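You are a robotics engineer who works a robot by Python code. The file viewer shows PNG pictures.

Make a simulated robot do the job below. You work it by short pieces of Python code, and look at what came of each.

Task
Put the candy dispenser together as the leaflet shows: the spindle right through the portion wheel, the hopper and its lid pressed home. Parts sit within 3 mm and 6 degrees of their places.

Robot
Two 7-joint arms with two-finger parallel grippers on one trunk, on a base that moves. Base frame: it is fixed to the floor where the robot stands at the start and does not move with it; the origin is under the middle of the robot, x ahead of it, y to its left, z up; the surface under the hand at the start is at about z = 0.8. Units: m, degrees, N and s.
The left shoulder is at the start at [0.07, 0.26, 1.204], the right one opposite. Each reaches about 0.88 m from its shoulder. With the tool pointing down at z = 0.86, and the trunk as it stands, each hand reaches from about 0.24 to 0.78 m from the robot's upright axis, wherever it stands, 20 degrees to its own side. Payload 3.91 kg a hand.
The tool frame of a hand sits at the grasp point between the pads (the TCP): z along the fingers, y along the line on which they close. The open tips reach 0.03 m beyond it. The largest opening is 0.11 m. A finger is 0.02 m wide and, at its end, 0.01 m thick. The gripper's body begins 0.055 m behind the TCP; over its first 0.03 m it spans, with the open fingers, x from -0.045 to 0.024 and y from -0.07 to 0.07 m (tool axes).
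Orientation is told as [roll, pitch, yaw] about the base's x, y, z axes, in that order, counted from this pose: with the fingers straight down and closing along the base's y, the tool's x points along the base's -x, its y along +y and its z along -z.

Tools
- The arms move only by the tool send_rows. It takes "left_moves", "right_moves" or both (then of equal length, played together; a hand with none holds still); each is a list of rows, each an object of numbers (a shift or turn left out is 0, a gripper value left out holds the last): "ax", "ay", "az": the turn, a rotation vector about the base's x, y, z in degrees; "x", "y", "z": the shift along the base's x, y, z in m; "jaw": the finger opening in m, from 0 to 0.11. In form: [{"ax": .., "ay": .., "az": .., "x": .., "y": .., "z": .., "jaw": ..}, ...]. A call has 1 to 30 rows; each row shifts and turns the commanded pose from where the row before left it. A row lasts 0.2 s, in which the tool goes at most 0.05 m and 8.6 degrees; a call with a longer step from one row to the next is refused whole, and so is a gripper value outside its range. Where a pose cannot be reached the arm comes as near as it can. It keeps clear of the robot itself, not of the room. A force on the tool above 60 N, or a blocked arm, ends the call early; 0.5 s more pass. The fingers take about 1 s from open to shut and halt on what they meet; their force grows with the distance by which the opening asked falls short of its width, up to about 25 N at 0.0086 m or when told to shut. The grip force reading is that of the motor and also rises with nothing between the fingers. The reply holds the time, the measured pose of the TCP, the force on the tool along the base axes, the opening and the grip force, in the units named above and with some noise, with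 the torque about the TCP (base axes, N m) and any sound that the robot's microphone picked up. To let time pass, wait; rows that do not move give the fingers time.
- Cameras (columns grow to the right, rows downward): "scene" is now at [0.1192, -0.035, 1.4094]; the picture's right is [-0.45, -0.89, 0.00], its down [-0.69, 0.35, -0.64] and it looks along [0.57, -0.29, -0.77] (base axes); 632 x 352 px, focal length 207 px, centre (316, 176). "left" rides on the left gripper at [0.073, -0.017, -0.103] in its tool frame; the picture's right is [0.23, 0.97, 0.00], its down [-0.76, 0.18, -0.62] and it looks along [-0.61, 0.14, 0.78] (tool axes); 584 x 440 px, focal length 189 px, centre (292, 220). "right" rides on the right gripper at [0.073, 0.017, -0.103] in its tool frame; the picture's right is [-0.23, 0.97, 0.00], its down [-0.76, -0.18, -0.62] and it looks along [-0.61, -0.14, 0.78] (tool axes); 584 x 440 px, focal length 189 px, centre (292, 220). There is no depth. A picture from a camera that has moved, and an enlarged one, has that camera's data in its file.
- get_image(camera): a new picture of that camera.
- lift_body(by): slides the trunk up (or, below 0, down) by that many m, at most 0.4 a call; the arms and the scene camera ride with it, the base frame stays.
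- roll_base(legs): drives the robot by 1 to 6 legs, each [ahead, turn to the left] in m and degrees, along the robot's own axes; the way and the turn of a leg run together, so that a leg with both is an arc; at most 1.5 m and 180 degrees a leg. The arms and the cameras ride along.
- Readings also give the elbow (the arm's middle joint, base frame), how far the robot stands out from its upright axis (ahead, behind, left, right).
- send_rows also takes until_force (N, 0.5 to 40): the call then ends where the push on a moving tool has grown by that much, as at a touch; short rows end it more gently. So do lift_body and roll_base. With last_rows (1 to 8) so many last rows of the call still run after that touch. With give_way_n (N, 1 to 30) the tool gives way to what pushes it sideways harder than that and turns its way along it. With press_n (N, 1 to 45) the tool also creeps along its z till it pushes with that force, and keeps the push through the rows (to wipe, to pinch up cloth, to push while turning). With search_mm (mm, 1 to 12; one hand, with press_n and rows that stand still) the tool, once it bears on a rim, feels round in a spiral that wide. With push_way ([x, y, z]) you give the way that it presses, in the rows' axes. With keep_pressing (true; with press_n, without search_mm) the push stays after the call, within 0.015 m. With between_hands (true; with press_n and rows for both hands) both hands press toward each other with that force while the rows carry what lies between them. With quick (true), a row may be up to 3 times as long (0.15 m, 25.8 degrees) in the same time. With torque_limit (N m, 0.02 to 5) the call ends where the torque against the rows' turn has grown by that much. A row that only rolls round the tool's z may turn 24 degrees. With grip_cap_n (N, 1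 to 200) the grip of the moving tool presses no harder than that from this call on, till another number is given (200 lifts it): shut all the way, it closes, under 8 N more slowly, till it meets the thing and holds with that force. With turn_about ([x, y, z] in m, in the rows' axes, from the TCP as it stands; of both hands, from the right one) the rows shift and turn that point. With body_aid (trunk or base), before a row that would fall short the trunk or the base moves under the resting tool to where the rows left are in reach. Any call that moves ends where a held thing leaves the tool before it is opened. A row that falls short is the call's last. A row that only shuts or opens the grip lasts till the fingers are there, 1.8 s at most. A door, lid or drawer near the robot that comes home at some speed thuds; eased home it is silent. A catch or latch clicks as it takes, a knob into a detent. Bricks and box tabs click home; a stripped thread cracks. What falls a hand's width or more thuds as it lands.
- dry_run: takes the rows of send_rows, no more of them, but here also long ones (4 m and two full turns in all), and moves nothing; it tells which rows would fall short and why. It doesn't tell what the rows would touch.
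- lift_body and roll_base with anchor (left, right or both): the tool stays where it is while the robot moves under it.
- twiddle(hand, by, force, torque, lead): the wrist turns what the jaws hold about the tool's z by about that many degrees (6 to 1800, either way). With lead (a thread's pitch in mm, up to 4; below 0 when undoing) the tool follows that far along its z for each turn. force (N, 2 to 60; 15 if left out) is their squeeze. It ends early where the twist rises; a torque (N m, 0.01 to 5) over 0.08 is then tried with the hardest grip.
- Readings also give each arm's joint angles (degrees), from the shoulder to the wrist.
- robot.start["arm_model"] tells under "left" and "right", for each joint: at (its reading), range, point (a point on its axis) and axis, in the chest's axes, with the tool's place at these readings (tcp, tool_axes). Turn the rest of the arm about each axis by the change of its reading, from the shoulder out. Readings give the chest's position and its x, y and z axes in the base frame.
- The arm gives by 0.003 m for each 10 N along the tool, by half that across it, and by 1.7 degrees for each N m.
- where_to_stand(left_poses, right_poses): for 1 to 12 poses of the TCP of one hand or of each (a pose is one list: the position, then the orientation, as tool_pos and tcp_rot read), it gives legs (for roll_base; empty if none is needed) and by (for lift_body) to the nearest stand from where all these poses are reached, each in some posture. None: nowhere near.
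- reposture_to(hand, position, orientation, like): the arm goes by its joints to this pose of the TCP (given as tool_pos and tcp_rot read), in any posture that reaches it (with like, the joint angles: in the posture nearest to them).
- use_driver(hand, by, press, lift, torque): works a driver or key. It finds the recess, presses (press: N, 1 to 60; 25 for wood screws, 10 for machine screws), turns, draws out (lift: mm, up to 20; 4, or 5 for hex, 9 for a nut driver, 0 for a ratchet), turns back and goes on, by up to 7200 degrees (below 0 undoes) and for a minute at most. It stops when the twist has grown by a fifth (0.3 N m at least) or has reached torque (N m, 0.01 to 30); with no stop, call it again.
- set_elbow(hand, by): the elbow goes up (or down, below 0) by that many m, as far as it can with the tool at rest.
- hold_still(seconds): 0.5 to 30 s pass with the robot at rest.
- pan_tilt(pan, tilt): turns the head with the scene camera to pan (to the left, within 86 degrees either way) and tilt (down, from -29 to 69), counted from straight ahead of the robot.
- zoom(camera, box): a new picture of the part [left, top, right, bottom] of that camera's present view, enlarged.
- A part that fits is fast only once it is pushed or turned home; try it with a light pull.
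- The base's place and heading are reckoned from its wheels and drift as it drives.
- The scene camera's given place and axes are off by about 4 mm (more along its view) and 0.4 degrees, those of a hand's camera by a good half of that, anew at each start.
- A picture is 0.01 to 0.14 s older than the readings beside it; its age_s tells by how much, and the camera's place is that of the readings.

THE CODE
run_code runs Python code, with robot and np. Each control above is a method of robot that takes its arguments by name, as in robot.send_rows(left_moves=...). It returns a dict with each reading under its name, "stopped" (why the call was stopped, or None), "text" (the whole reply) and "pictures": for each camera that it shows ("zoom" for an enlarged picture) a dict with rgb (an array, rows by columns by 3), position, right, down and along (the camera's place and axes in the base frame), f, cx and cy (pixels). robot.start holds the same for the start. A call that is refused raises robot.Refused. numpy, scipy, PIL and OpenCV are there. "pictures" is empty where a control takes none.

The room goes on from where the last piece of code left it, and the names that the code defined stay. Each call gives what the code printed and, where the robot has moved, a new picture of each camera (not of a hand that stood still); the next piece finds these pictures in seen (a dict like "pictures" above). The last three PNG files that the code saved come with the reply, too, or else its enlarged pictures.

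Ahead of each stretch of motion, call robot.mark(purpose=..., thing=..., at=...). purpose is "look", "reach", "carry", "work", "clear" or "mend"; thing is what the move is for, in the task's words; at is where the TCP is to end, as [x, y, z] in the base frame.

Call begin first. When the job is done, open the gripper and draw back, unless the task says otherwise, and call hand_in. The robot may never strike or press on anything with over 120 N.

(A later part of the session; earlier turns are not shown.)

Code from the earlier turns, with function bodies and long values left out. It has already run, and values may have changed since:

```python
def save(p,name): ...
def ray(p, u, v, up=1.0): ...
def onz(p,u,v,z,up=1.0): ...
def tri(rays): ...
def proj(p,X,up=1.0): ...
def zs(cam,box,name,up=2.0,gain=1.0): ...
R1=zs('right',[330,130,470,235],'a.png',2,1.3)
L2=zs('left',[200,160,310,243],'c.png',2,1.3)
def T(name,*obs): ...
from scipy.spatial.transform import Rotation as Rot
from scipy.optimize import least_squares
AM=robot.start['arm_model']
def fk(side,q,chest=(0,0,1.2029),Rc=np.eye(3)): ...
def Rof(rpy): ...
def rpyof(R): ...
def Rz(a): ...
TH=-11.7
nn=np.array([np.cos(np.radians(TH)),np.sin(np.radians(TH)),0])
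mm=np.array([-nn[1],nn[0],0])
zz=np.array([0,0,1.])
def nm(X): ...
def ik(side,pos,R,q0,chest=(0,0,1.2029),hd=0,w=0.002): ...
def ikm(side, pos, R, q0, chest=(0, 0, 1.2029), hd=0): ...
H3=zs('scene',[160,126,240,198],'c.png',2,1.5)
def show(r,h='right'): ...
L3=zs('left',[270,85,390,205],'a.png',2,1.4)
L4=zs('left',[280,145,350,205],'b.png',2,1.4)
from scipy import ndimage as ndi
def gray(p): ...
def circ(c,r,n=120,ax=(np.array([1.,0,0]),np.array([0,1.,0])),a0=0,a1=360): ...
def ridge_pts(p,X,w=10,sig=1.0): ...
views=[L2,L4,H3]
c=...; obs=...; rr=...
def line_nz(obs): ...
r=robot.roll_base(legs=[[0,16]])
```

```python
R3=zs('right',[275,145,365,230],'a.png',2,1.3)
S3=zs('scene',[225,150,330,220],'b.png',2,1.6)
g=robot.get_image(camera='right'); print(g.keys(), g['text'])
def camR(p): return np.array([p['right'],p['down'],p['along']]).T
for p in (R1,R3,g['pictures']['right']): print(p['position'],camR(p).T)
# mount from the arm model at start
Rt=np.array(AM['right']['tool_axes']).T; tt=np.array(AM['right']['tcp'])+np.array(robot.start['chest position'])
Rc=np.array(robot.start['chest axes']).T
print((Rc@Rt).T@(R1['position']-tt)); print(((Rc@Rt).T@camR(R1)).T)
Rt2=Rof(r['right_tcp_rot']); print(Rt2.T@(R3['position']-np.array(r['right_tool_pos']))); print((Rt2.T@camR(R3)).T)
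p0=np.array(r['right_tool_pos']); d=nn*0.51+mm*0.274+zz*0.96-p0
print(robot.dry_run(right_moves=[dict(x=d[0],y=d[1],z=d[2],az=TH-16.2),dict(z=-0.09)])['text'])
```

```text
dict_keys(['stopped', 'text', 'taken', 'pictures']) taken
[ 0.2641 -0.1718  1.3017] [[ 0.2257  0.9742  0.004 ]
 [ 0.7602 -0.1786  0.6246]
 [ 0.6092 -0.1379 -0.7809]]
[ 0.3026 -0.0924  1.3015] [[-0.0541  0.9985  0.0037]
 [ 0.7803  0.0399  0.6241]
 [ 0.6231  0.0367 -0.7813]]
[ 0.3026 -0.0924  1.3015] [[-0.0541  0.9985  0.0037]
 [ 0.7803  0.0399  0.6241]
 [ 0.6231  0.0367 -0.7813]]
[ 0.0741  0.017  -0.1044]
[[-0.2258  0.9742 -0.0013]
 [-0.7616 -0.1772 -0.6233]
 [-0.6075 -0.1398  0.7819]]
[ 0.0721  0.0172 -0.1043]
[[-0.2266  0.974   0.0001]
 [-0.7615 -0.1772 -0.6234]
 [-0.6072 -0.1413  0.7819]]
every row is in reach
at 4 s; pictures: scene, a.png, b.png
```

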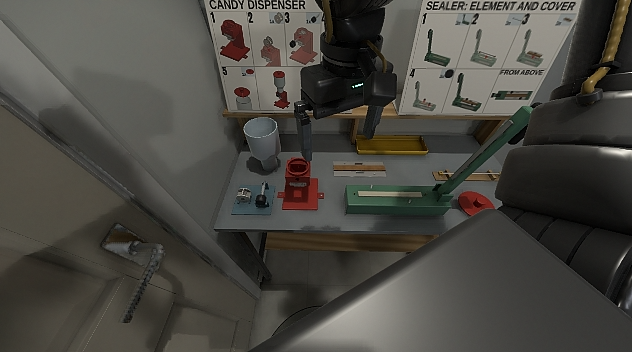

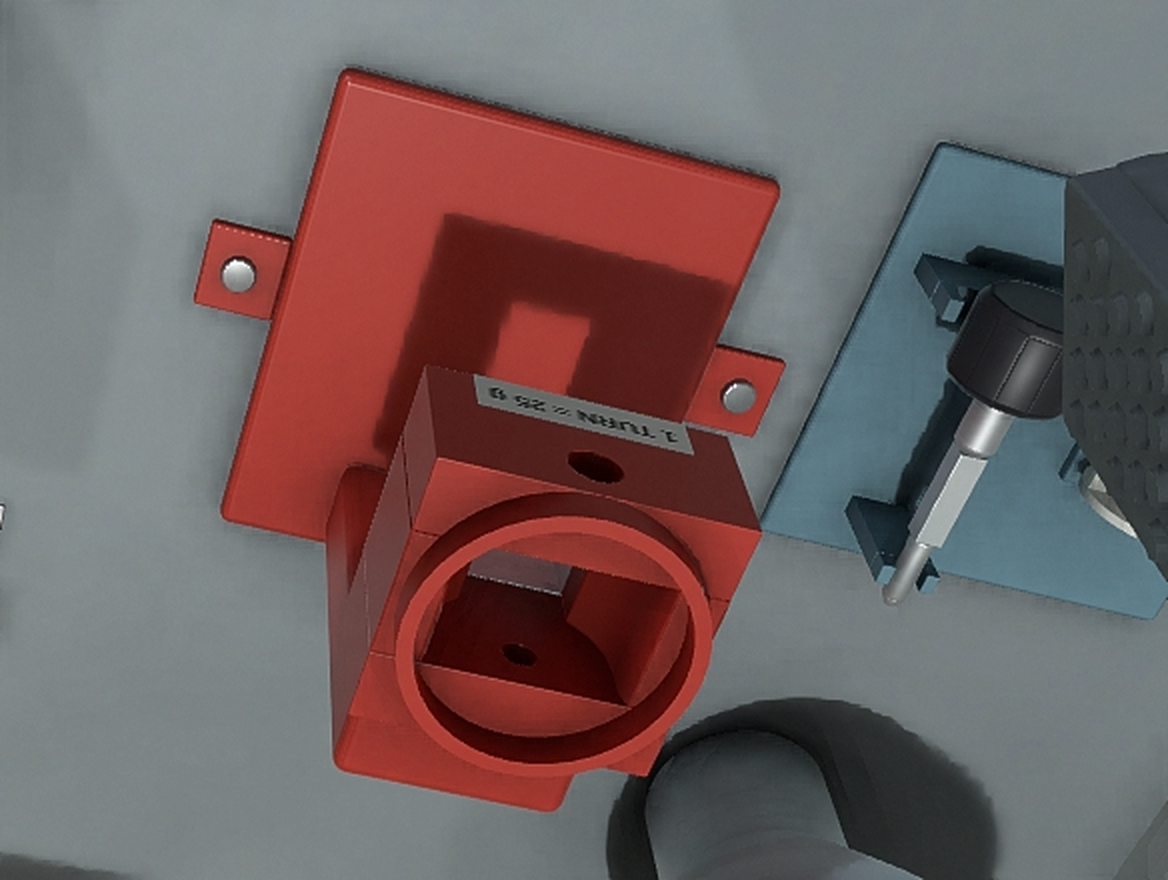

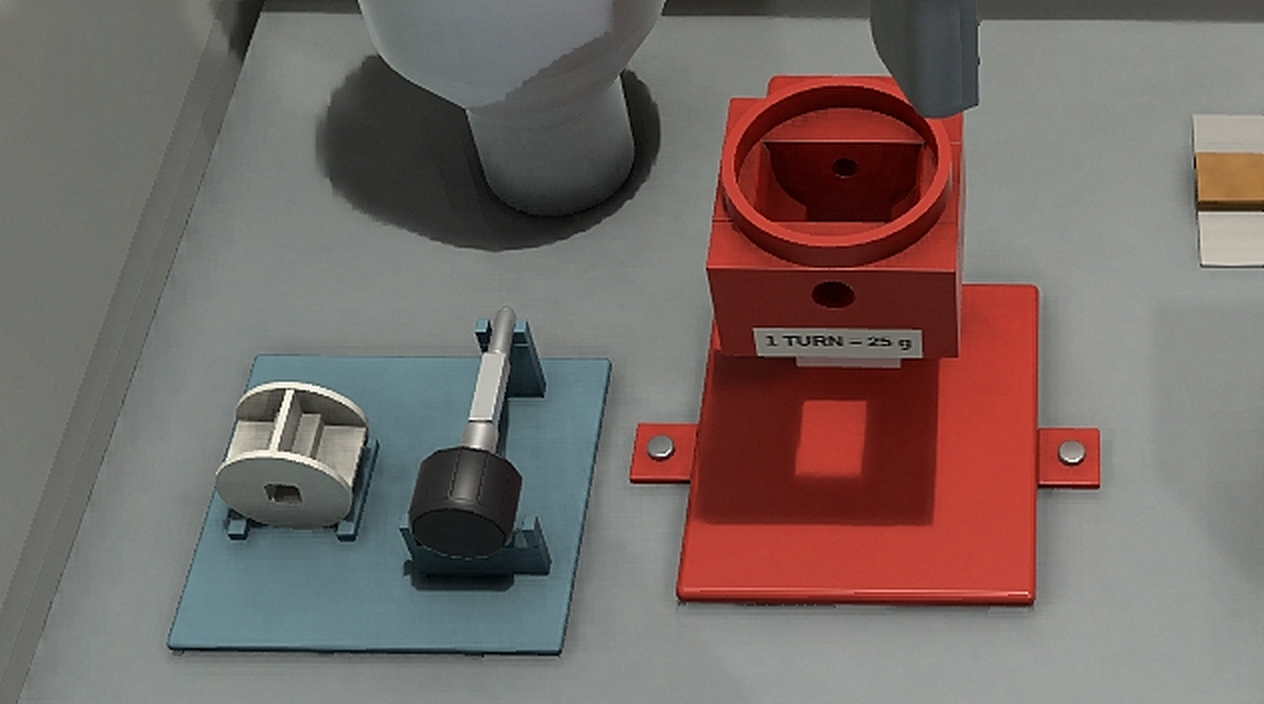

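```python
def ortho(M):
    U,_,Vt=np.linalg.svd(M); return U@Vt
RM=ortho(np.array([[-0.2262,0.9741,-0.0003],[-0.7615,-0.1772,-0.6234],[-0.6073,-0.1408,0.7819]]).T)  # camera axes in tool frame
PM=np.array([0.0732,0.017,-0.1038])
def toolof(p):
    Rt=ortho(camR(p))@RM.T; return np.array(p['position'])-Rt@PM, Rt
def W(n,m,z): return nn*n+mm*m+zz*z
LOG=[]
def now():
    p=robot.get_image(camera='right')['pictures']['right']; return toolof(p)
def rows_between(p0,R0,p1,R1,step=0.035,astep=7.0,j0=None,j1=None,nmin=1):
    d=p1-p0; rv=np.degrees(Rot.from_matrix(R1@R0.T).as_rotvec())
    n=max(nmin,int(np.ceil(np.linalg.norm(d)/step-1e-9)),int(np.ceil(np.linalg.norm(rv)/astep-1e-9)))
    rows=[]
    for i in range(n):
        row=dict(x=float(d[0]/n),y=float(d[1]/n),z=float(d[2]/n),ax=float(rv[0]/n),ay=float(rv[1]/n),az=float(rv[2]/n))
        if j1 is not None: row['jaw']=float(j1 if j0 is None else j0+(j1-j0)*(i+1)/n)
        rows.append(row)
    return rows
def send(rows,**kw):
    r=robot.send_rows(right_moves=rows,**kw); show(r)
    p=r['pictures']['right'] if 'right' in r['pictures'] else robot.get_image(camera='right')['pictures']['right']
    t,R=toolof(p); print('  cam-derived nm',nm(t),'rpy',rpyof(R)); LOG.append((r,p)); return r
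p0,Rc0=now(); print(nm(p0),rpyof(Rc0))
Rd=Rof([0,0,TH])
rows=rows_between(p0,Rc0,W(0.465,0.15,1.06),Rd,j0=0.11,j1=0.03)
robot.mark(purpose='reach',thing='portion wheel',at=[float(v) for v in W(0.512,0.274,0.872)])
r=send(rows)
```

```text
[ 0.3877 -0.0096  1.1978] [ 0.1772 -0.0956 16.1778]
t 6.2 stopped None
right pos [0.4863 0.0542 1.0618] nm [0.4652 0.1517 1.0618] rot [-0.1, 0.2, -11.7] F [0.0, -0.3, 0.8] T [0.01, 0.01, -0.03] w 0.0301 g 0.1
  q [121.1, 10.9, -111.5, 105.8, -67.0, 25.5, -147.9] elbow nm [ 0.4941 -0.0801  1.389 ] chest [-0.001, -0.0008, 1.2049] [0.0012, -0.002, 16.3]
  > right joints allow a turn about the tool's z of: [320.0, -30.0]
  cam-derived nm [0.4657 0.1519 1.0604] rpy [ -0.197    0.0744 -11.7852]
at 6 s; pictures: scene, right
```

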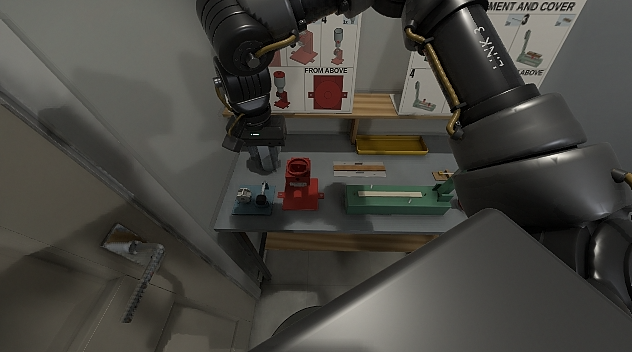

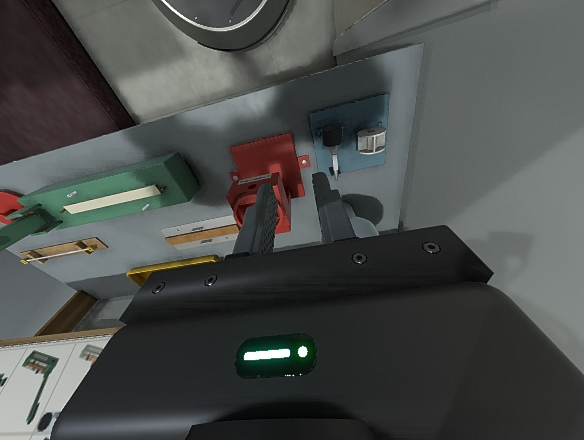

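```python
R4=zs('right',[300,105,400,180],'a.png',2,1.3)
R5=zs('right',[215,130,345,230],'b.png',2,1.4)
S4=zs('scene',[225,130,315,180],'c.png',2,1.8)
```

```text
at 6 s; pictures: a.png, b.png, c.png
```

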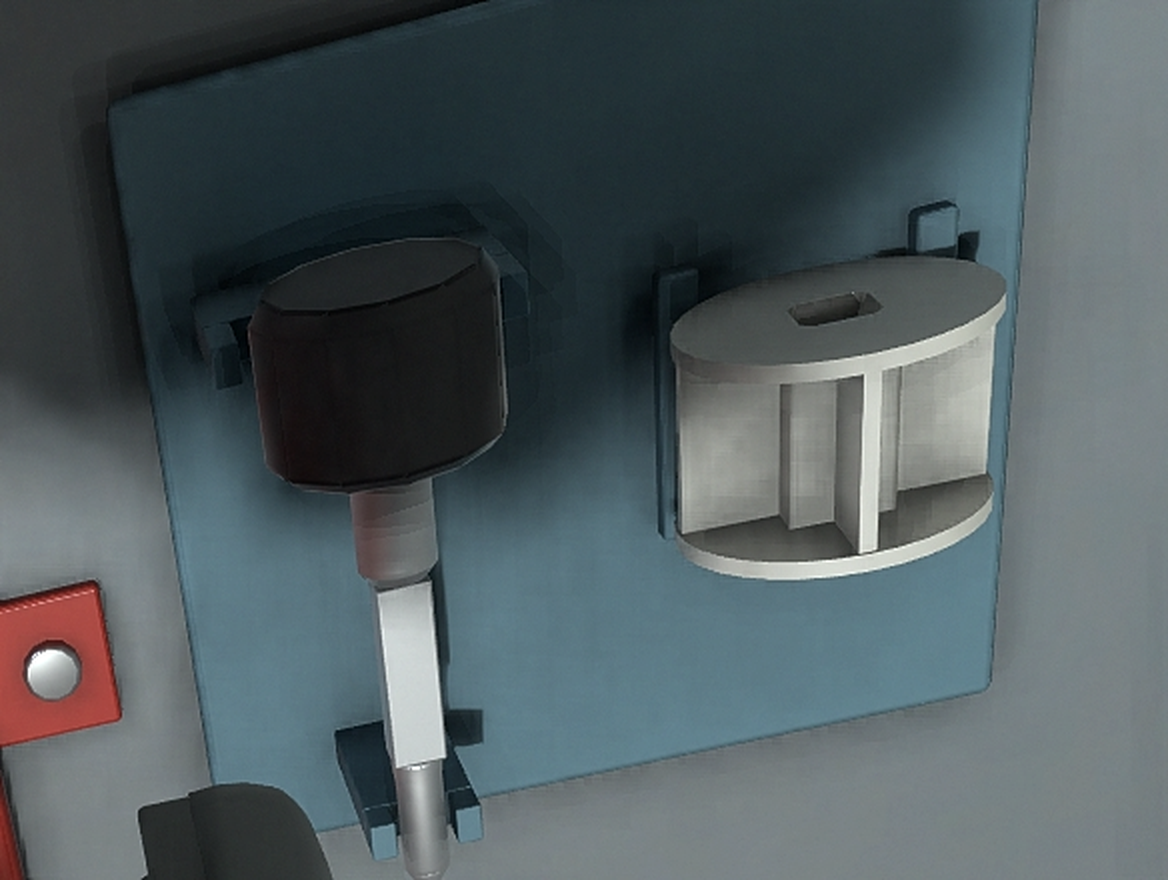

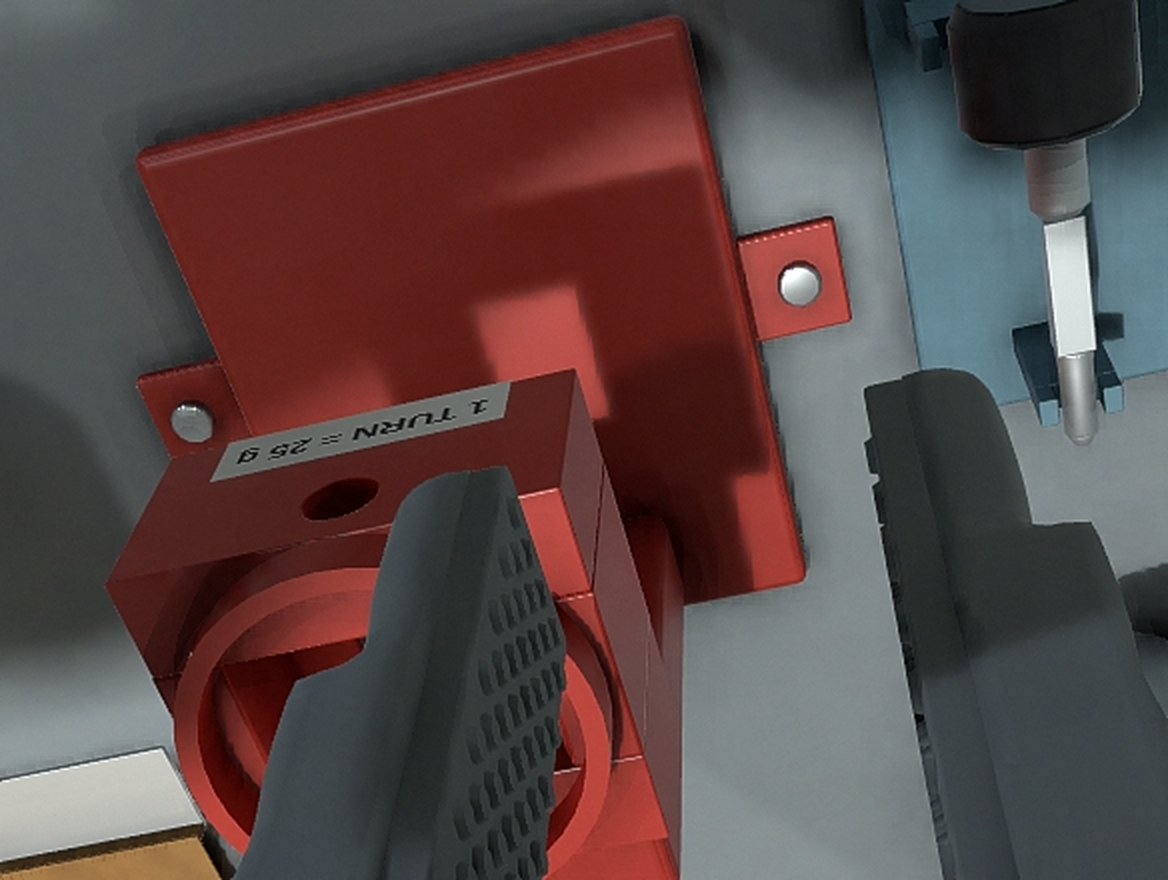

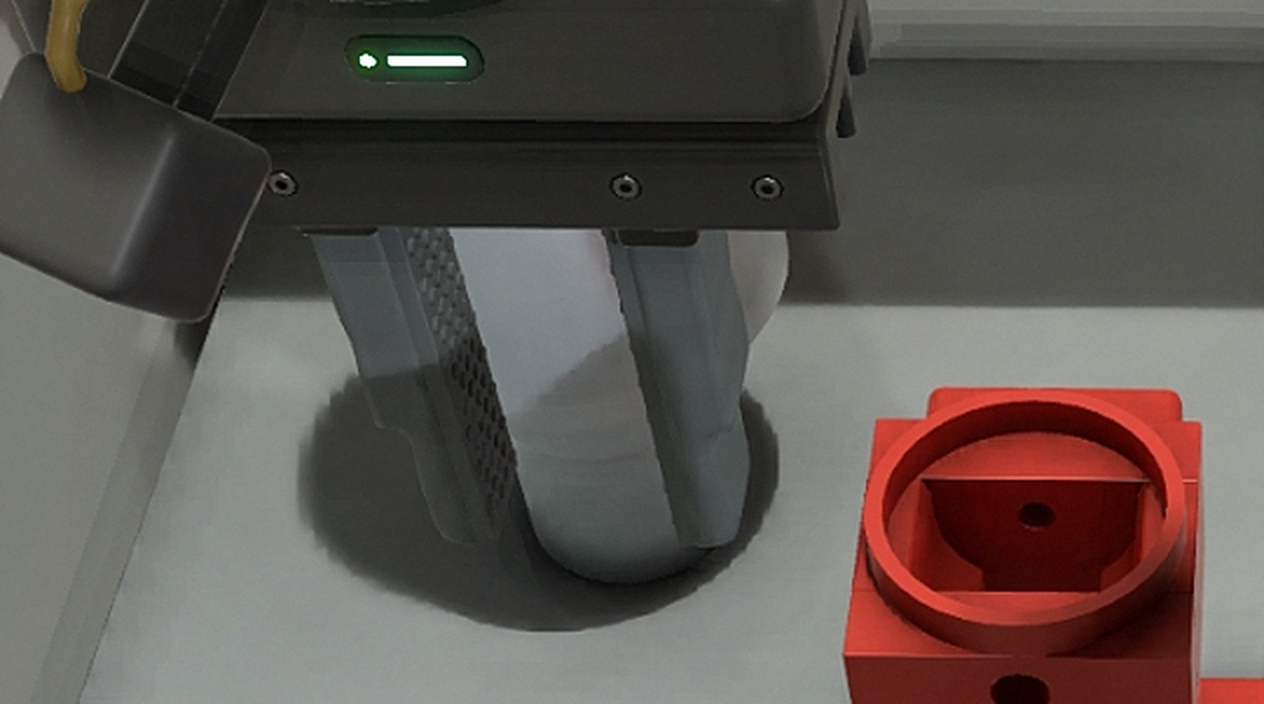

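```python
VIEW={}  # name -> (picture, camera, pre_turn)
for k in ('P1','P2','W1','H1','H3','S0'): VIEW[k]=(globals()[k],'scene',True)
for k in ('P3','W2','H2','L2','L3','L4'): VIEW[k]=(globals()[k],'left',True)
for k in ('R1','W3','R2'): VIEW[k]=(globals()[k],'right',True)
for k in ('S3','S4'): VIEW[k]=(globals()[k],'scene',False)
for k in ('R3','R4','R5'): VIEW[k]=(globals()[k],'right',False)
OBS={
'topFL':dict(H1=(373,506),H2=(751,346),R3=(760,531),S3=(707,267),R5=(559,489),S4=(843,657)),
'topFR':dict(H1=(834,411),H2=(264,126),R3=(436,459),S3=(955,271),R5=(106,583)),
'topBL':dict(H1=(362,187),H2=(647,734),R3=(646,776),S3=(730,99),S4=(875,420),R5=(668,838)),
'topBR':dict(H1=(797,103),H2=(196,549),R3=(349,715),S4=(1201,423)),
'pkBL':dict(H1=(437,253),H2=(605,614),R3=(629,707),S3=(763,142),S4=(922,479)),
'pkBR':dict(H1=(735,194),H2=(285,478),R3=(420,662),S3=(921,143),S4=(1146,482)),
'seamFL':dict(H1=(368,418),H2=(724,455),R3=(727,601),R5=(592,594),S4=(852,589)),
'seamFR':dict(H1=(824,324),H2=(246,246),R3=(413,530),R5=(155,679)),
'seamBL':dict(H2=(671,640),R5=(641,757)),
'seamBR':dict(H1=(805,180),H2=(213,445),R3=(371,652),S4=(1198,483)),
'fhole':dict(H1=(624,500),H2=(538,216),R3=(596,467),S3=(833,294),R5=(340,499)),
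'bhole':dict(H1=(605,267),H2=(469,520),R3=(519,655),S3=(844,168),S4=(1036,515)),
'botFL':dict(H1=(447,652),H2=(812,272),R3=(724,436),R5=(576,369),S3=(719,355)),
'botFR':dict(H1=(886,560),H2=(362,64),R3=(427,367),S3=(957,358),R5=(174,456)),
'screwL':dict(P2=(437,499),H2=(1050,382),R3=(737,396),S3=(660,447),R5=(799,284),R4=(52,671),L3=(510,299)),
'screwR':dict(P2=(869,404),H2=(308,39),R1=(75,386),R3=(238,274),S3=(1071,452),R5=(193,422),L3=(264,176)),
'whole':dict(W1=(446,480),W2=(732,503),W3=(817,372),S3=(283,493),R4=(835,308)),
'vaneB':dict(W1=(417,293),W2=(661,683),W3=(810,621),R4=(867,552),S3=(289,391)),
'sqFL':dict(W1=(772,266),W2=(360,485),W3=(379,562),R4=(429,582),R3=(987,459),R5=(1084,217)),
'sqFR':dict(W1=(814,261),W2=(317,467),W3=(322,563),R4=(380,589),R3=(960,455),R5=(1045,224)),
'sqBL':dict(W1=(777,139),W2=(301,629),R4=(445,759),R5=(1095,350),R3=(941,548)),
'sqBR':dict(W1=(817,134),W2=(262,612),R4=(398,765),R5=(1059,356)),
'trayFL':dict(P1=(266,692),P3=(1023,405),R1=(1077,118),W2=(1009,310),S3=(168,647),L3=(846,280)),
'trayBL':dict(P1=(329,215),P3=(880,686),R1=(900,468),W3=(720,763),R4=(989,688),S3=(257,355),L3=(717,484)),
'trayFR':dict(P1=(895,545),P3=(692,237),R1=(651,128),R4=(111,105),S3=(561,651),R3=(939,144),L3=(627,165)),
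'postR':dict(W1=(922,418),W2=(304,226),W3=(254,309),R4=(229,376)),
}
CAMS=['scene','left','right']
def corr(p,cam,pre,th):
    i=CAMS.index(cam); dp=th[6*i:6*i+3]; dr=th[6*i+3:6*i+6]
    Rc=ortho(camR(p)); pos=np.array(p['position'])+Rc@dp; Rc=Rc@Rot.from_rotvec(dr).as_matrix()
    if pre:
        Rb=Rot.from_rotvec(th[21:24]).as_matrix(); pos=Rb@pos+th[18:21]; Rc=Rb@Rc
    q=dict(p); q.update(position=pos,right=Rc[:,0],down=Rc[:,1],along=Rc[:,2]); return q
SIG=np.r_[[.003,.003,.005],[.005]*3,[.0017]*3,[.003]*3,[.0017]*3,[.003]*3,[.004,.004,.002],[.001,.001,.006]]
def BA(extra=None,verbose=True):
    names=list(OBS); X0=np.array([tri([ray(VIEW[v][0],*uv,2) for v,uv in OBS[k].items()])[0] for k in names])
    def f(x):
        th=x[:24]; X=x[24:].reshape(-1,3); cv={v:corr(*VIEW[v],th) for v in VIEW}; res=[th/SIG]
        for k,Xk in zip(names,X):
            for v,uv in OBS[k].items():
                s=np.hypot(1.5,2*cv[v]['f']*0.0006)
                res.append((proj(cv[v],Xk,2)[0]-uv)/s)
        if extra: res.append(extra(th,dict(zip(names,X))))
        return np.concatenate(res)
    s=least_squares(f,np.r_[np.zeros(24),X0.ravel()],loss='soft_l1',x_scale=0.001)
    th=s.x[:24]; X=dict(zip(names,s.x[24:].reshape(-1,3)))
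    if verbose:
        print('rms',np.std(s.fun)); 
        for i,c in enumerate(CAMS+['base']): print(c,np.round(th[6*i:6*i+3]*1000,1),np.round(np.degrees(th[6*i+3:6*i+6]),2))
        for k in names: print(k,nm(X[k]),[v+':%.0f'%np.linalg.norm(proj(corr(*VIEW[v],th),X[k],2)[0]-uv) for v,uv in OBS[k].items()])
    return th,X
THc,XP=BA()
```

```text
rms 0.49660678057553914
scene [ 0.8 -0.4 -3. ] [ 0.06  0.2  -0.06]
left [ 0.7 -1.1 -1.5] [0.01 0.03 0.09]
right [-2.5  0.6  0.4] [ 0.06 -0.19 -0.04]
base [ 1.9 -0.2 -1.1] [-0.01 -0.01  0.1 ]
topFL [0.5025 0.1196 0.9448] ['H1:1', 'H2:2', 'R3:2', 'S3:1', 'R5:0', 'S4:1']
topFR [0.5023 0.0478 0.9456] ['H1:2', 'H2:1', 'R3:2', 'S3:1', 'R5:2']
topBL [0.5695 0.1198 0.9463] ['H1:1', 'H2:1', 'R3:1', 'S3:1', 'S4:2', 'R5:2']
topBR [0.5695 0.0479 0.9466] ['H1:1', 'H2:2', 'R3:1', 'S4:2']
pkBL [0.553  0.1086 0.9446] ['H1:1', 'H2:1', 'R3:3', 'S3:1', 'S4:2']
pkBR [0.5516 0.0593 0.9467] ['H1:2', 'H2:2', 'R3:0', 'S3:1', 'S4:2']
seamFL [0.5204 0.1198 0.9452] ['H1:2', 'H2:1', 'R3:2', 'R5:2', 'S4:1']
seamFR [0.5199 0.048  0.946 ] ['H1:1', 'H2:1', 'R3:1', 'R5:1']
seamBL [0.5521 0.1195 0.9463] ['H2:0', 'R5:0']
seamBR [0.5518 0.048  0.9464] ['H1:0', 'H2:0', 'R3:1', 'S4:2']
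fhole [0.5019 0.0838 0.9342] ['H1:2', 'H2:1', 'R3:1', 'S3:1', 'R5:0']
bhole [0.5519 0.0838 0.9346] ['H1:1', 'H2:0', 'R3:0', 'S3:1', 'S4:1']
botFL [0.5025 0.1197 0.9031] ['H1:2', 'H2:0', 'R3:2', 'R5:0', 'S3:3']
botFR [0.5021 0.048  0.904 ] ['H1:1', 'H2:1', 'R3:3', 'S3:0', 'R5:2']
screwL [0.5361 0.1556 0.8038] ['P2:1', 'H2:1', 'R3:1', 'S3:1', 'R5:0', 'R4:0', 'L3:1']
screwR [0.5357 0.0111 0.8051] ['P2:1', 'H2:2', 'R1:0', 'R3:1', 'S3:0', 'R5:1', 'L3:0']
whole [0.5012 0.2752 0.824 ] ['W1:0', 'W2:1', 'W3:2', 'S3:1', 'R4:1']
vaneB [0.5288 0.2739 0.8452] ['W1:1', 'W2:2', 'W3:1', 'R4:3', 'S3:3']
sqFL [0.5205 0.213  0.8413] ['W1:1', 'W2:1', 'W3:1', 'R4:1', 'R3:2', 'R5:1']
sqFR [0.5207 0.2058 0.8402] ['W1:2', 'W2:3', 'W3:1', 'R4:3', 'R3:2', 'R5:1']
sqBL [0.5479 0.2127 0.8426] ['W1:2', 'W2:1', 'R4:1', 'R5:0', 'R3:0']
sqBR [0.5481 0.2057 0.8413] ['W1:0', 'W2:1', 'R4:1', 'R5:0']
trayFL [0.4566 0.3093 0.7992] ['P1:2', 'P3:1', 'R1:0', 'W2:1', 'S3:2', 'L3:2']
trayBL [0.5758 0.309  0.8013] ['P1:1', 'P3:1', 'R1:3', 'W3:1', 'R4:1', 'S3:2', 'L3:0']
trayFR [0.4569 0.1798 0.7985] ['P1:1', 'P3:1', 'R1:1', 'R4:1', 'S3:2', 'R3:2', 'L3:1']
postR [0.4884 0.1894 0.8299] ['W1:2', 'W2:0', 'W3:3', 'R4:3']
at 6 s; pictures: none, as the robot has not moved
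```

```python
p0,Rc0=now()
rows=rows_between(p0,Rc0,W(0.5155,0.262,0.945),Rd,j0=0.03,j1=0.012)+rows_between(W(0.5155,0.262,0.945),Rd,W(0.5157,0.2735,0.903),Rd,step=0.022)
r=send(rows)
R6=zs('right',[240,110,360,200],'a.png',2,1.3)
S6=zs('scene',[195,140,295,220],'b.png',2,1.6)
```

```text
t 8.2 stopped None
right pos [0.5599 0.1623 0.9017] nm [0.5154 0.2725 0.9017] rot [0.0, -0.2, -11.7] F [0.4, 0.1, -0.9] T [-0.01, 0.01, -0.01] w 0.0121 g 0.0
  q [101.1, -9.3, -125.2, 66.2, -59.3, 24.2, -163.2] elbow nm [0.4678 0.0501 1.2602] chest [-0.0011, -0.0006, 1.2049] [0.0012, -0.002, 16.3]
  > right joints allow a turn about the tool's z of: [350.0, -20.0]
  cam-derived nm [0.5146 0.2733 0.9009] rpy [  0.2064  -0.1481 -11.8152]
at 8 s; pictures: scene, right, a.png, b.png
```

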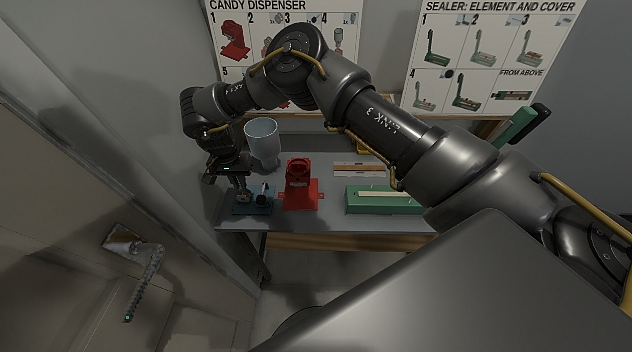

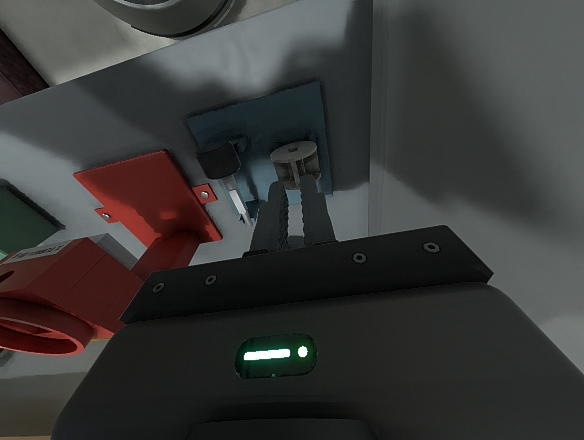

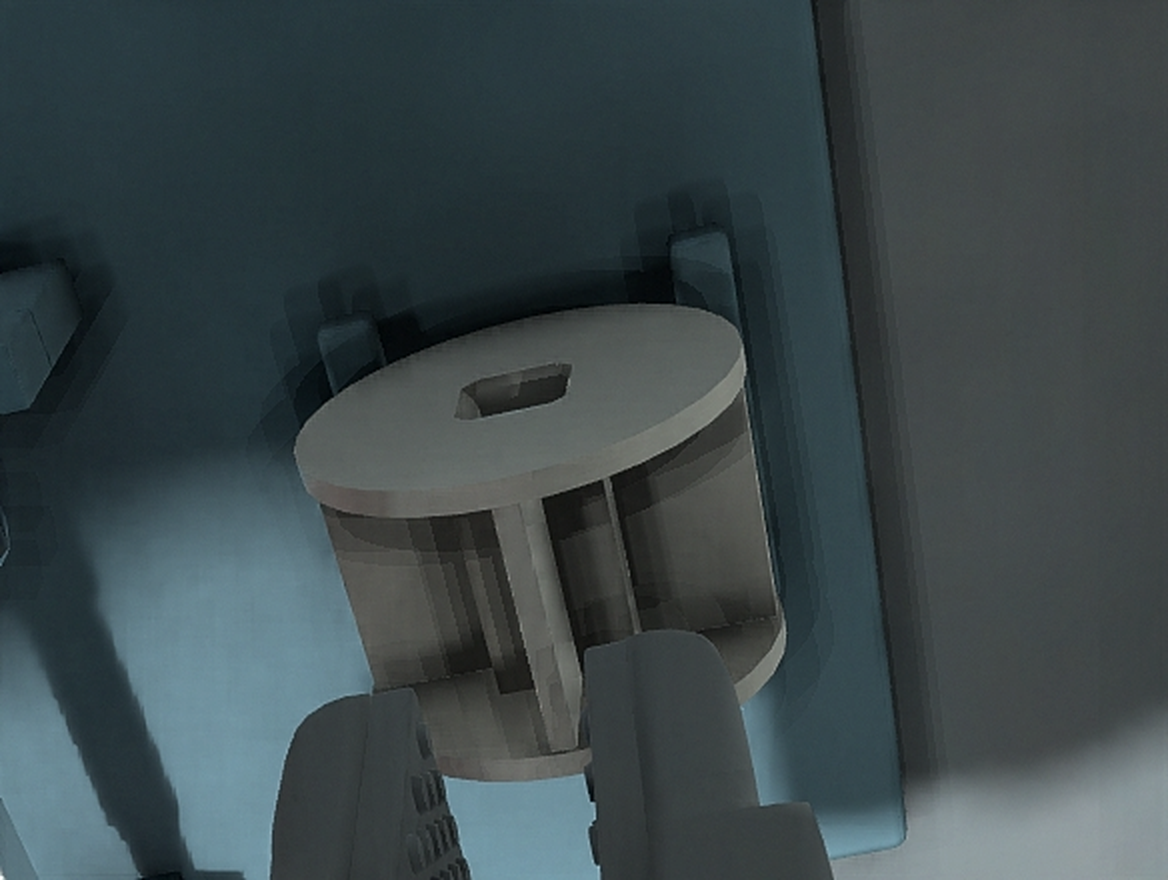

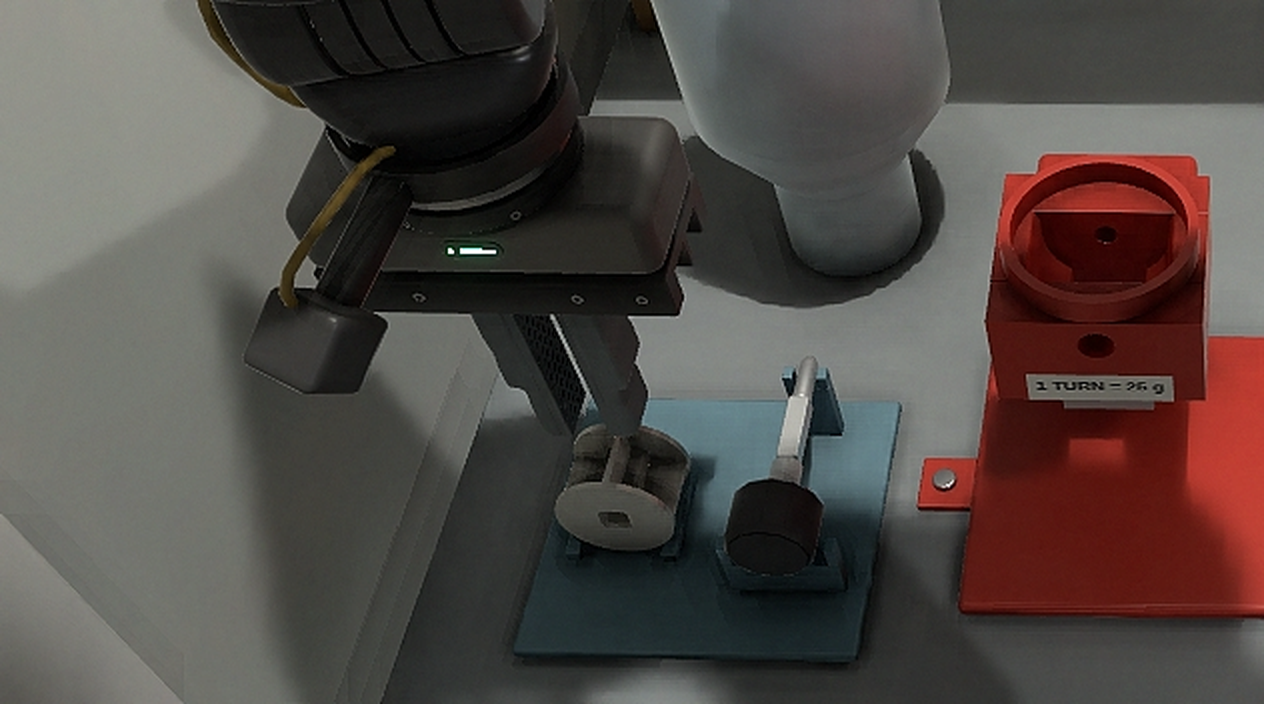

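```python
R7=zs('right',[170,110,290,235],'a.png',2,1.8)
R8=zs('right',[0,130,230,370],'b.png',2,1.5)
VIEW['R6']=(R6,'right',False); VIEW['S6']=(S6,'scene',False)
OBS['whole'].update(R6=(515,391),S6=(614,519)); OBS['vaneB'].update(R6=(562,749)); OBS['trayBL'].update(R6=(905,843))
OBS['trayFL'].update(S6=(514,654)); OBS['trayFR'].update(S6=(858,657)); OBS['screwL'].update(S6=(944,479)); OBS['fhole'].update(S6=(1096,345))
THc,XP=BA()
def tray_(p,u,v,th=None):
    # ray in tool frame
    t,R=toolof(p); q=p if th is None else corr(p,'right',False,th); o,d=ray(q,u,v,2); return R.T@(o-t),R.T@d
FING=[(R1,304,272,0.055),(R5,509,467,-0.015),(R5,865,387,0.015),(R6,413,689,-0.006),(R6,585,648,0.006)]
for th in (None,THc):
    rs=[]
    for p,u,v,y in FING:
        o,d=tray_(p,u,v,th); rs.append((o-np.array([0,y,0]),d))
    print(tri(rs))
```

```text
rms 0.5631821030029014
scene [ 1.4 -2.3 -2.1] [-0.03  0.3  -0.26]
left [-1.  -1.8 -1.4] [0.08 0.02 0.01]
right [-3.7  2.5  1.4] [ 0.23 -0.24 -0.22]
base [ 2.7 -1.  -0.7] [-0.   -0.    0.21]
topFL [0.5034 0.1178 0.9451] ['H1:0', 'H2:2', 'R3:2', 'S3:1', 'R5:1', 'S4:2']
topFR [0.5032 0.0462 0.9462] ['H1:1', 'H2:1', 'R3:2', 'S3:1', 'R5:2']
topBL [0.5702 0.1182 0.9465] ['H1:1', 'H2:1', 'R3:1', 'S3:1', 'S4:2', 'R5:3']
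topBR [0.5703 0.0465 0.9471] ['H1:1', 'H2:2', 'R3:1', 'S4:2']
pkBL [0.5537 0.107  0.9449] ['H1:0', 'H2:1', 'R3:3', 'S3:1', 'S4:2']
pkBR [0.5525 0.0578 0.9471] ['H1:2', 'H2:3', 'R3:0', 'S3:1', 'S4:2']
seamFL [0.5212 0.1181 0.9455] ['H1:2', 'H2:2', 'R3:2', 'R5:3', 'S4:1']
seamFR [0.5209 0.0464 0.9467] ['H1:2', 'H2:1', 'R3:1', 'R5:0']
seamBL [0.5525 0.118  0.9472] ['H2:0', 'R5:0']
seamBR [0.5526 0.0465 0.9469] ['H1:0', 'H2:0', 'R3:1', 'S4:2']
fhole [0.5028 0.0821 0.9347] ['H1:2', 'H2:1', 'R3:1', 'S3:1', 'R5:0', 'S6:1']
bhole [0.5527 0.0822 0.9349] ['H1:1', 'H2:1', 'R3:0', 'S3:1', 'S4:1']
botFL [0.5034 0.1178 0.9034] ['H1:2', 'H2:1', 'R3:2', 'R5:0', 'S3:3']
botFR [0.503  0.0462 0.9046] ['H1:1', 'H2:0', 'R3:3', 'S3:1', 'R5:1']
screwL [0.5367 0.1536 0.8038] ['P2:1', 'H2:1', 'R3:1', 'S3:1', 'R5:0', 'R4:0', 'L3:2', 'S6:1']
screwR [0.5366 0.0092 0.8057] ['P2:1', 'H2:2', 'R1:0', 'R3:1', 'S3:1', 'R5:1', 'L3:1']
whole [0.5013 0.2729 0.8239] ['W1:1', 'W2:1', 'W3:3', 'S3:1', 'R4:1', 'R6:3', 'S6:1']
vaneB [0.5286 0.2713 0.8456] ['W1:1', 'W2:4', 'W3:1', 'R4:3', 'S3:3', 'R6:2']
sqFL [0.5211 0.211  0.841 ] ['W1:1', 'W2:1', 'W3:2', 'R4:1', 'R3:2', 'R5:1']
sqFR [0.5213 0.2038 0.84  ] ['W1:2', 'W2:3', 'W3:1', 'R4:2', 'R3:2', 'R5:1']
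sqBL [0.5485 0.2108 0.8422] ['W1:1', 'W2:1', 'R4:1', 'R5:0', 'R3:0']
sqBR [0.5487 0.2038 0.841 ] ['W1:0', 'W2:1', 'R4:1', 'R5:1']
trayFL [0.4568 0.307  0.7986] ['P1:2', 'P3:0', 'R1:0', 'W2:0', 'S3:1', 'L3:2', 'S6:1']
trayBL [0.576  0.3072 0.8004] ['P1:1', 'P3:1', 'R1:3', 'W3:3', 'R4:2', 'S3:1', 'L3:1', 'R6:0']
trayFR [0.4575 0.1775 0.7987] ['P1:0', 'P3:2', 'R1:1', 'R4:3', 'S3:2', 'R3:2', 'L3:1', 'S6:3']
postR [0.4891 0.1873 0.8297] ['W1:2', 'W2:1', 'W3:3', 'R4:3']
(array([0.0112, 0.0019, 0.0258]), [0.0005027688122854663, 0.0003930570540770388, 0.0006799770418086198, 0.0007396919128644228, 0.0008654206908631272])
(array([ 0.0099, -0.0029,  0.0257]), [0.0005403622467987755, 0.00044446306874969856, 0.000701838111095955, 0.0007516777678393444, 0.0008735254676218056])
at 8 s; pictures: a.png, b.png
```

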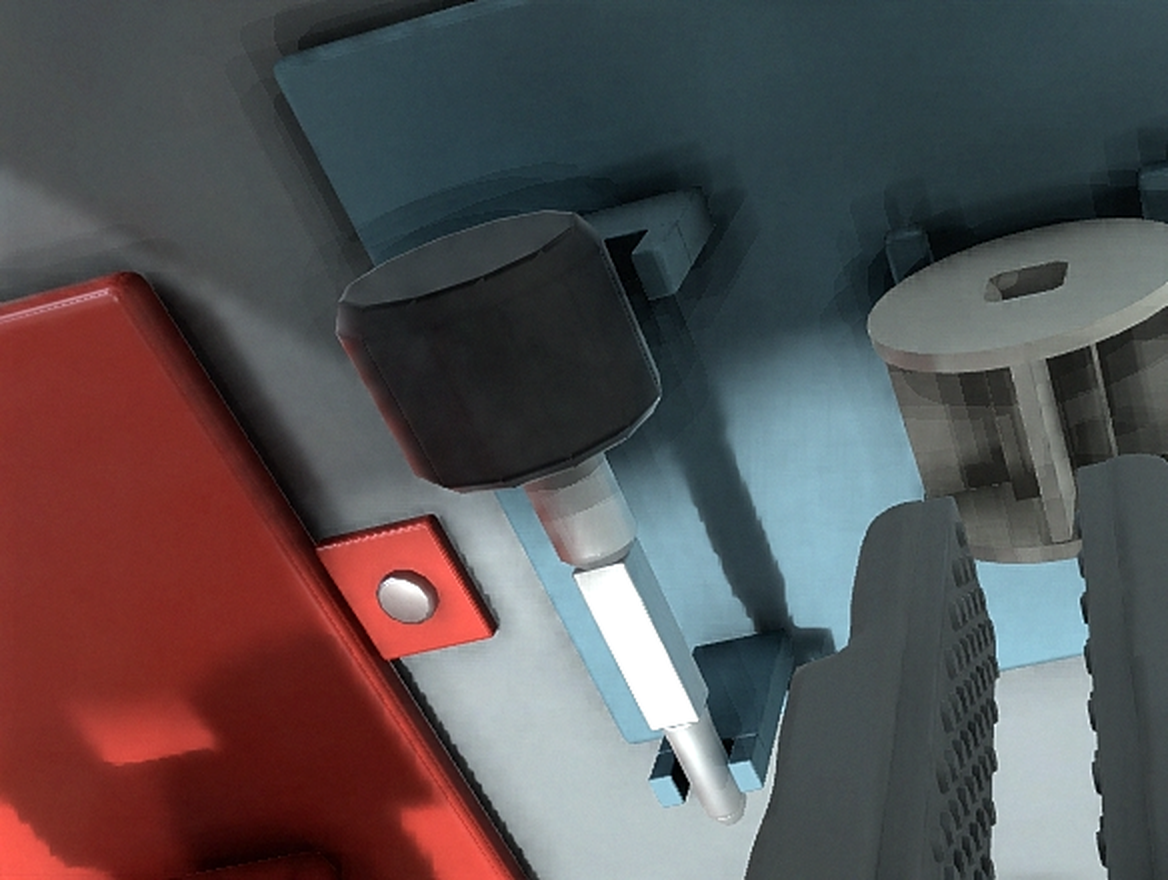

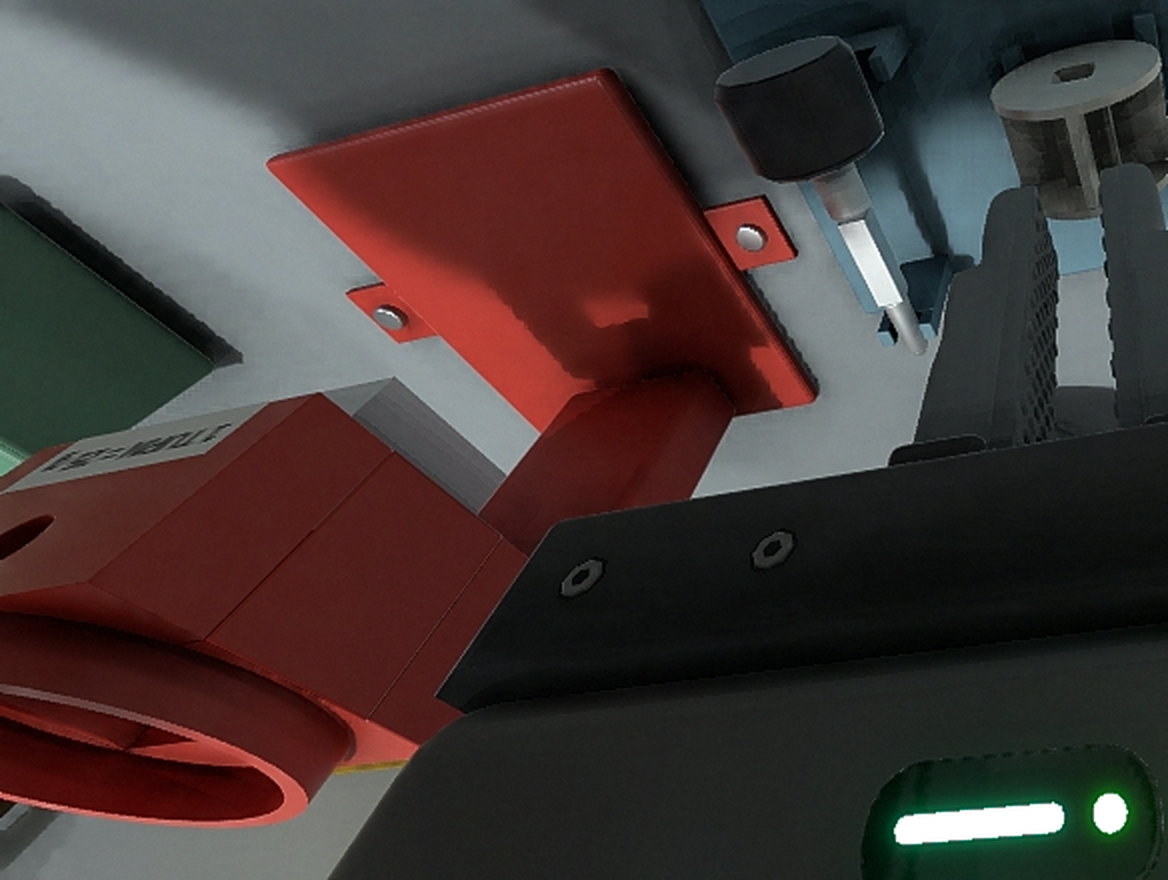

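```python
VIEW['R7']=(R7,'right',False); VIEW['R8']=(R8,'right',False)
OBS['screwL'].update(R7=(407,597)); OBS['screwR'].update(R8=(390,317)); OBS['trayFR'].update(R7=(277,68))
OBS['sqFL'].update(R7=(622,563)); OBS['sqFR'].update(R7=(573,574)); OBS['sqBL'].update(R7=(699,722)); OBS['sqBR'].update(R7=(650,730))
OBS['topFL'].update(R8=(90,583)); OBS['botFL'].update(R8=(322,392)); OBS['seamFL'].update(R8=(204,641)); OBS['seamBL'].update(R8=(368,720)); OBS['topBL'].update(R8=(420,745))
FING=[(R1,304,272,0.055),(R5,509,467,-0.015),(R5,865,387,0.015),(R6,413,689,-0.006),(R6,585,648,0.006)]
LEVEL=[['topFL','topFR','topBL','topBR','pkBL','pkBR','seamFL','seamFR','seamBL','seamBR'],['fhole','bhole'],['botFL','botFR'],['screwL','screwR'],['trayFL','trayBL','trayFR']]
VERT=[('topFL','botFL'),('topFR','botFR')]
def posekey(p): return tuple(np.round(p['position'],4))
def corr2(p,cam,pre,th,e):
    q=corr(p,cam,pre,th); Re=Rot.from_rotvec(e[3:]).as_matrix()
    q.update(position=q['position']+e[:3],right=Re@q['right'],down=Re@q['down'],along=Re@q['along']); return q
from scipy.sparse import lil_matrix
def BA2(verbose=True,pe=(0.0005,0.0015)):
    names=list(OBS); X0=np.array([tri([ray(VIEW[v][0],*uv,2) for v,uv in OBS[k].items()])[0] for k in names])
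    keys=sorted({posekey(VIEW[v][0]) for v in VIEW}); nk=len(keys); SE=np.tile([pe[0]]*3+[pe[1]]*3,nk)
    byv={v:[(i,OBS[k][v]) for i,k in enumerate(names) if v in OBS[k]] for v in VIEW}; byv={v:(np.array([a for a,b in l]),np.array([b for a,b in l],float)) for v,l in byv.items() if l}
    ix={k:i for i,k in enumerate(names)}
    def unpack(x): return x[:24],x[24:27],x[27:27+6*nk].reshape(-1,6),x[27+6*nk:].reshape(-1,3)
    def f(x):
        th,fg,E,X=unpack(x); res=[th/SIG,E.ravel()/SE,(fg-[0.01,0.0008,0.03])/[0.0007,0.0006,0.002]]
        for v,(ii,uv) in byv.items():
            q=corr2(*VIEW[v],th,E[keys.index(posekey(VIEW[v][0]))]); s=np.hypot(1.5,2*q['f']*0.0004)
            res.append(((proj(q,X[ii],2)-uv)/s).ravel())
        for p,u,v,y in FING:
            t,R=toolof(p); Xf=t+R@np.array([fg[0],y+np.sign(y)*fg[1],fg[2]])
            res.append((proj(corr(p,'right',False,th),Xf,2)[0]-(u,v))/3.0)
        for g in LEVEL:
            z=X[[ix[k] for k in g],2]; res.append((z-z.mean())/0.0002)
        for a,b in VERT: res.append((X[ix[a],:2]-X[ix[b],:2])/0.0002)
        return np.concatenate(res)
    s=least_squares(f,np.r_[np.zeros(24),0.01,0.0008,0.03,np.zeros(6*nk),X0.ravel()],loss='soft_l1',x_scale=0.001,max_nfev=40)
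    th,fg,E,X=unpack(s.x); X=dict(zip(names,X)); CV={v:corr2(*VIEW[v],th,E[keys.index(posekey(VIEW[v][0]))]) for v in VIEW}
    if verbose:
        print('rms',np.std(s.fun),'finger',fg)
        for i,c in enumerate(CAMS+['base']): print(c,np.round(th[6*i:6*i+3]*1000,1),np.round(np.degrees(th[6*i+3:6*i+6]),2))
        for k,e in zip(keys,E): print([v for v in VIEW if posekey(VIEW[v][0])==k],np.round(nm(e[:3])*1000,1),np.round(np.degrees(e[3:]),2))
        for k in names: print(k,nm(X[k]),[v+':%.0f'%np.linalg.norm(proj(CV[v],X[k],2)[0]-uv) for v,uv in OBS[k].items()])
    return th,fg,X,CV
THc,FG,XP,CV=BA2()
```

```text
rms 0.7756379974818038 finger [0.0098 0.001  0.0296]
scene [-1.2 -1.3 -1.5] [-0.14  0.22  0.04]
left [ 1.1 -1.8 -0.1] [-0.01  0.13  0.08]
right [-1.3  0.4  0.2] [ 0.16 -0.13 -0.01]
base [ 0.5 -0.5 -0.4] [-0.01  0.    0.13]
['P1', 'P2', 'W1', 'H1', 'H3', 'S0'] [-0.1 -0.   0.1] [-0.01  0.02  0.03]
['S6'] [-0.   0.  -0.1] [ 0.01  0.01 -0.02]
['S4'] [ 0.1  0.  -0. ] [-0. -0.  0.]
['S3'] [-0.  0.  0.] [-0.   -0.   -0.03]
['R1', 'W3', 'R2'] [ 0.2 -0.  -0.1] [-0.04 -0.02 -0.05]
['R3'] [-0.   0.1  0.1] [ 0.04  0.   -0.05]
['L3', 'L4'] [-0.1  0.   0. ] [0.02 0.01 0.01]
['P3', 'W2', 'H2', 'L2'] [-0.1  0.  -0.1] [ 0.01 -0.01 -0.01]
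['R4', 'R5'] [-0.3 -0.5 -0.3] [0.03 0.06 0.04]
['R6', 'R7', 'R8'] [0.2 0.3 0.2] [-0.05  0.01  0.06]
topFL [0.5009 0.121  0.9455] ['H1:2', 'H2:1', 'R3:3', 'S3:1', 'R5:1', 'S4:2', 'R8:1']
topFR [0.5009 0.0494 0.9456] ['H1:1', 'H2:1', 'R3:1', 'S3:1', 'R5:2']
topBL [0.5681 0.1212 0.9457] ['H1:1', 'H2:1', 'R3:1', 'S3:0', 'S4:2', 'R5:3', 'R8:18']
topBR [0.5685 0.0495 0.9456] ['H1:1', 'H2:2', 'R3:1', 'S4:1']
pkBL [0.5508 0.11   0.9456] ['H1:2', 'H2:3', 'R3:1', 'S3:2', 'S4:2']
pkBR [0.5507 0.0609 0.9457] ['H1:2', 'H2:3', 'R3:0', 'S3:1', 'S4:1']
seamFL [0.5187 0.1212 0.9457] ['H1:1', 'H2:1', 'R3:2', 'R5:2', 'S4:1', 'R8:1']
seamFR [0.5188 0.0495 0.9456] ['H1:1', 'H2:1', 'R3:1', 'R5:1']
seamBL [0.5512 0.1209 0.9455] ['H2:1', 'R5:1', 'R8:1']
seamBR [0.5507 0.0496 0.9457] ['H1:1', 'H2:1', 'R3:1', 'S4:1']
fhole [0.5006 0.0853 0.9342] ['H1:1', 'H2:1', 'R3:1', 'S3:1', 'R5:0', 'S6:1']
bhole [0.5506 0.0853 0.9342] ['H1:1', 'H2:1', 'R3:0', 'S3:1', 'S4:1']
botFL [0.501  0.1211 0.9036] ['H1:1', 'H2:0', 'R3:3', 'R5:1', 'S3:3', 'R8:0']
botFR [0.5009 0.0495 0.9036] ['H1:0', 'H2:1', 'R3:3', 'S3:0', 'R5:1']
screwL [0.5347 0.1573 0.8034] ['P2:1', 'H2:0', 'R3:1', 'S3:1', 'R5:1', 'R4:1', 'L3:1', 'S6:1', 'R7:2']
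screwR [0.5347 0.0126 0.8035] ['P2:2', 'H2:1', 'R1:0', 'R3:0', 'S3:1', 'R5:2', 'L3:0', 'R8:1']
whole [0.4996 0.2765 0.8244] ['W1:1', 'W2:1', 'W3:2', 'S3:1', 'R4:1', 'R6:1', 'S6:1']
vaneB [0.5269 0.2748 0.8461] ['W1:1', 'W2:3', 'W3:1', 'R4:2', 'S3:2', 'R6:1']
sqFL [0.5188 0.2143 0.8416] ['W1:1', 'W2:1', 'W3:0', 'R4:1', 'R3:2', 'R5:1', 'R7:1']
sqFR [0.5189 0.2068 0.8412] ['W1:3', 'W2:3', 'W3:1', 'R4:4', 'R3:1', 'R5:1', 'R7:1']
sqBL [0.5468 0.2143 0.8417] ['W1:2', 'W2:2', 'R4:1', 'R5:1', 'R3:2', 'R7:1']
sqBR [0.5461 0.207  0.8422] ['W1:1', 'W2:2', 'R4:2', 'R5:0', 'R7:0']
trayFL [0.4548 0.3102 0.8004] ['P1:2', 'P3:1', 'R1:1', 'W2:0', 'S3:0', 'L3:1', 'S6:1']
trayBL [0.5747 0.3108 0.8005] ['P1:2', 'P3:2', 'R1:2', 'W3:4', 'R4:0', 'S3:0', 'L3:2', 'R6:1']
trayFR [0.4551 0.181  0.8004] ['P1:2', 'P3:2', 'R1:3', 'R4:3', 'S3:2', 'R3:1', 'L3:1', 'S6:2', 'R7:2']
postR [0.4869 0.1907 0.8301] ['W1:2', 'W2:1', 'W3:3', 'R4:3']
at 8 s; pictures: none, as the robot has not moved
```

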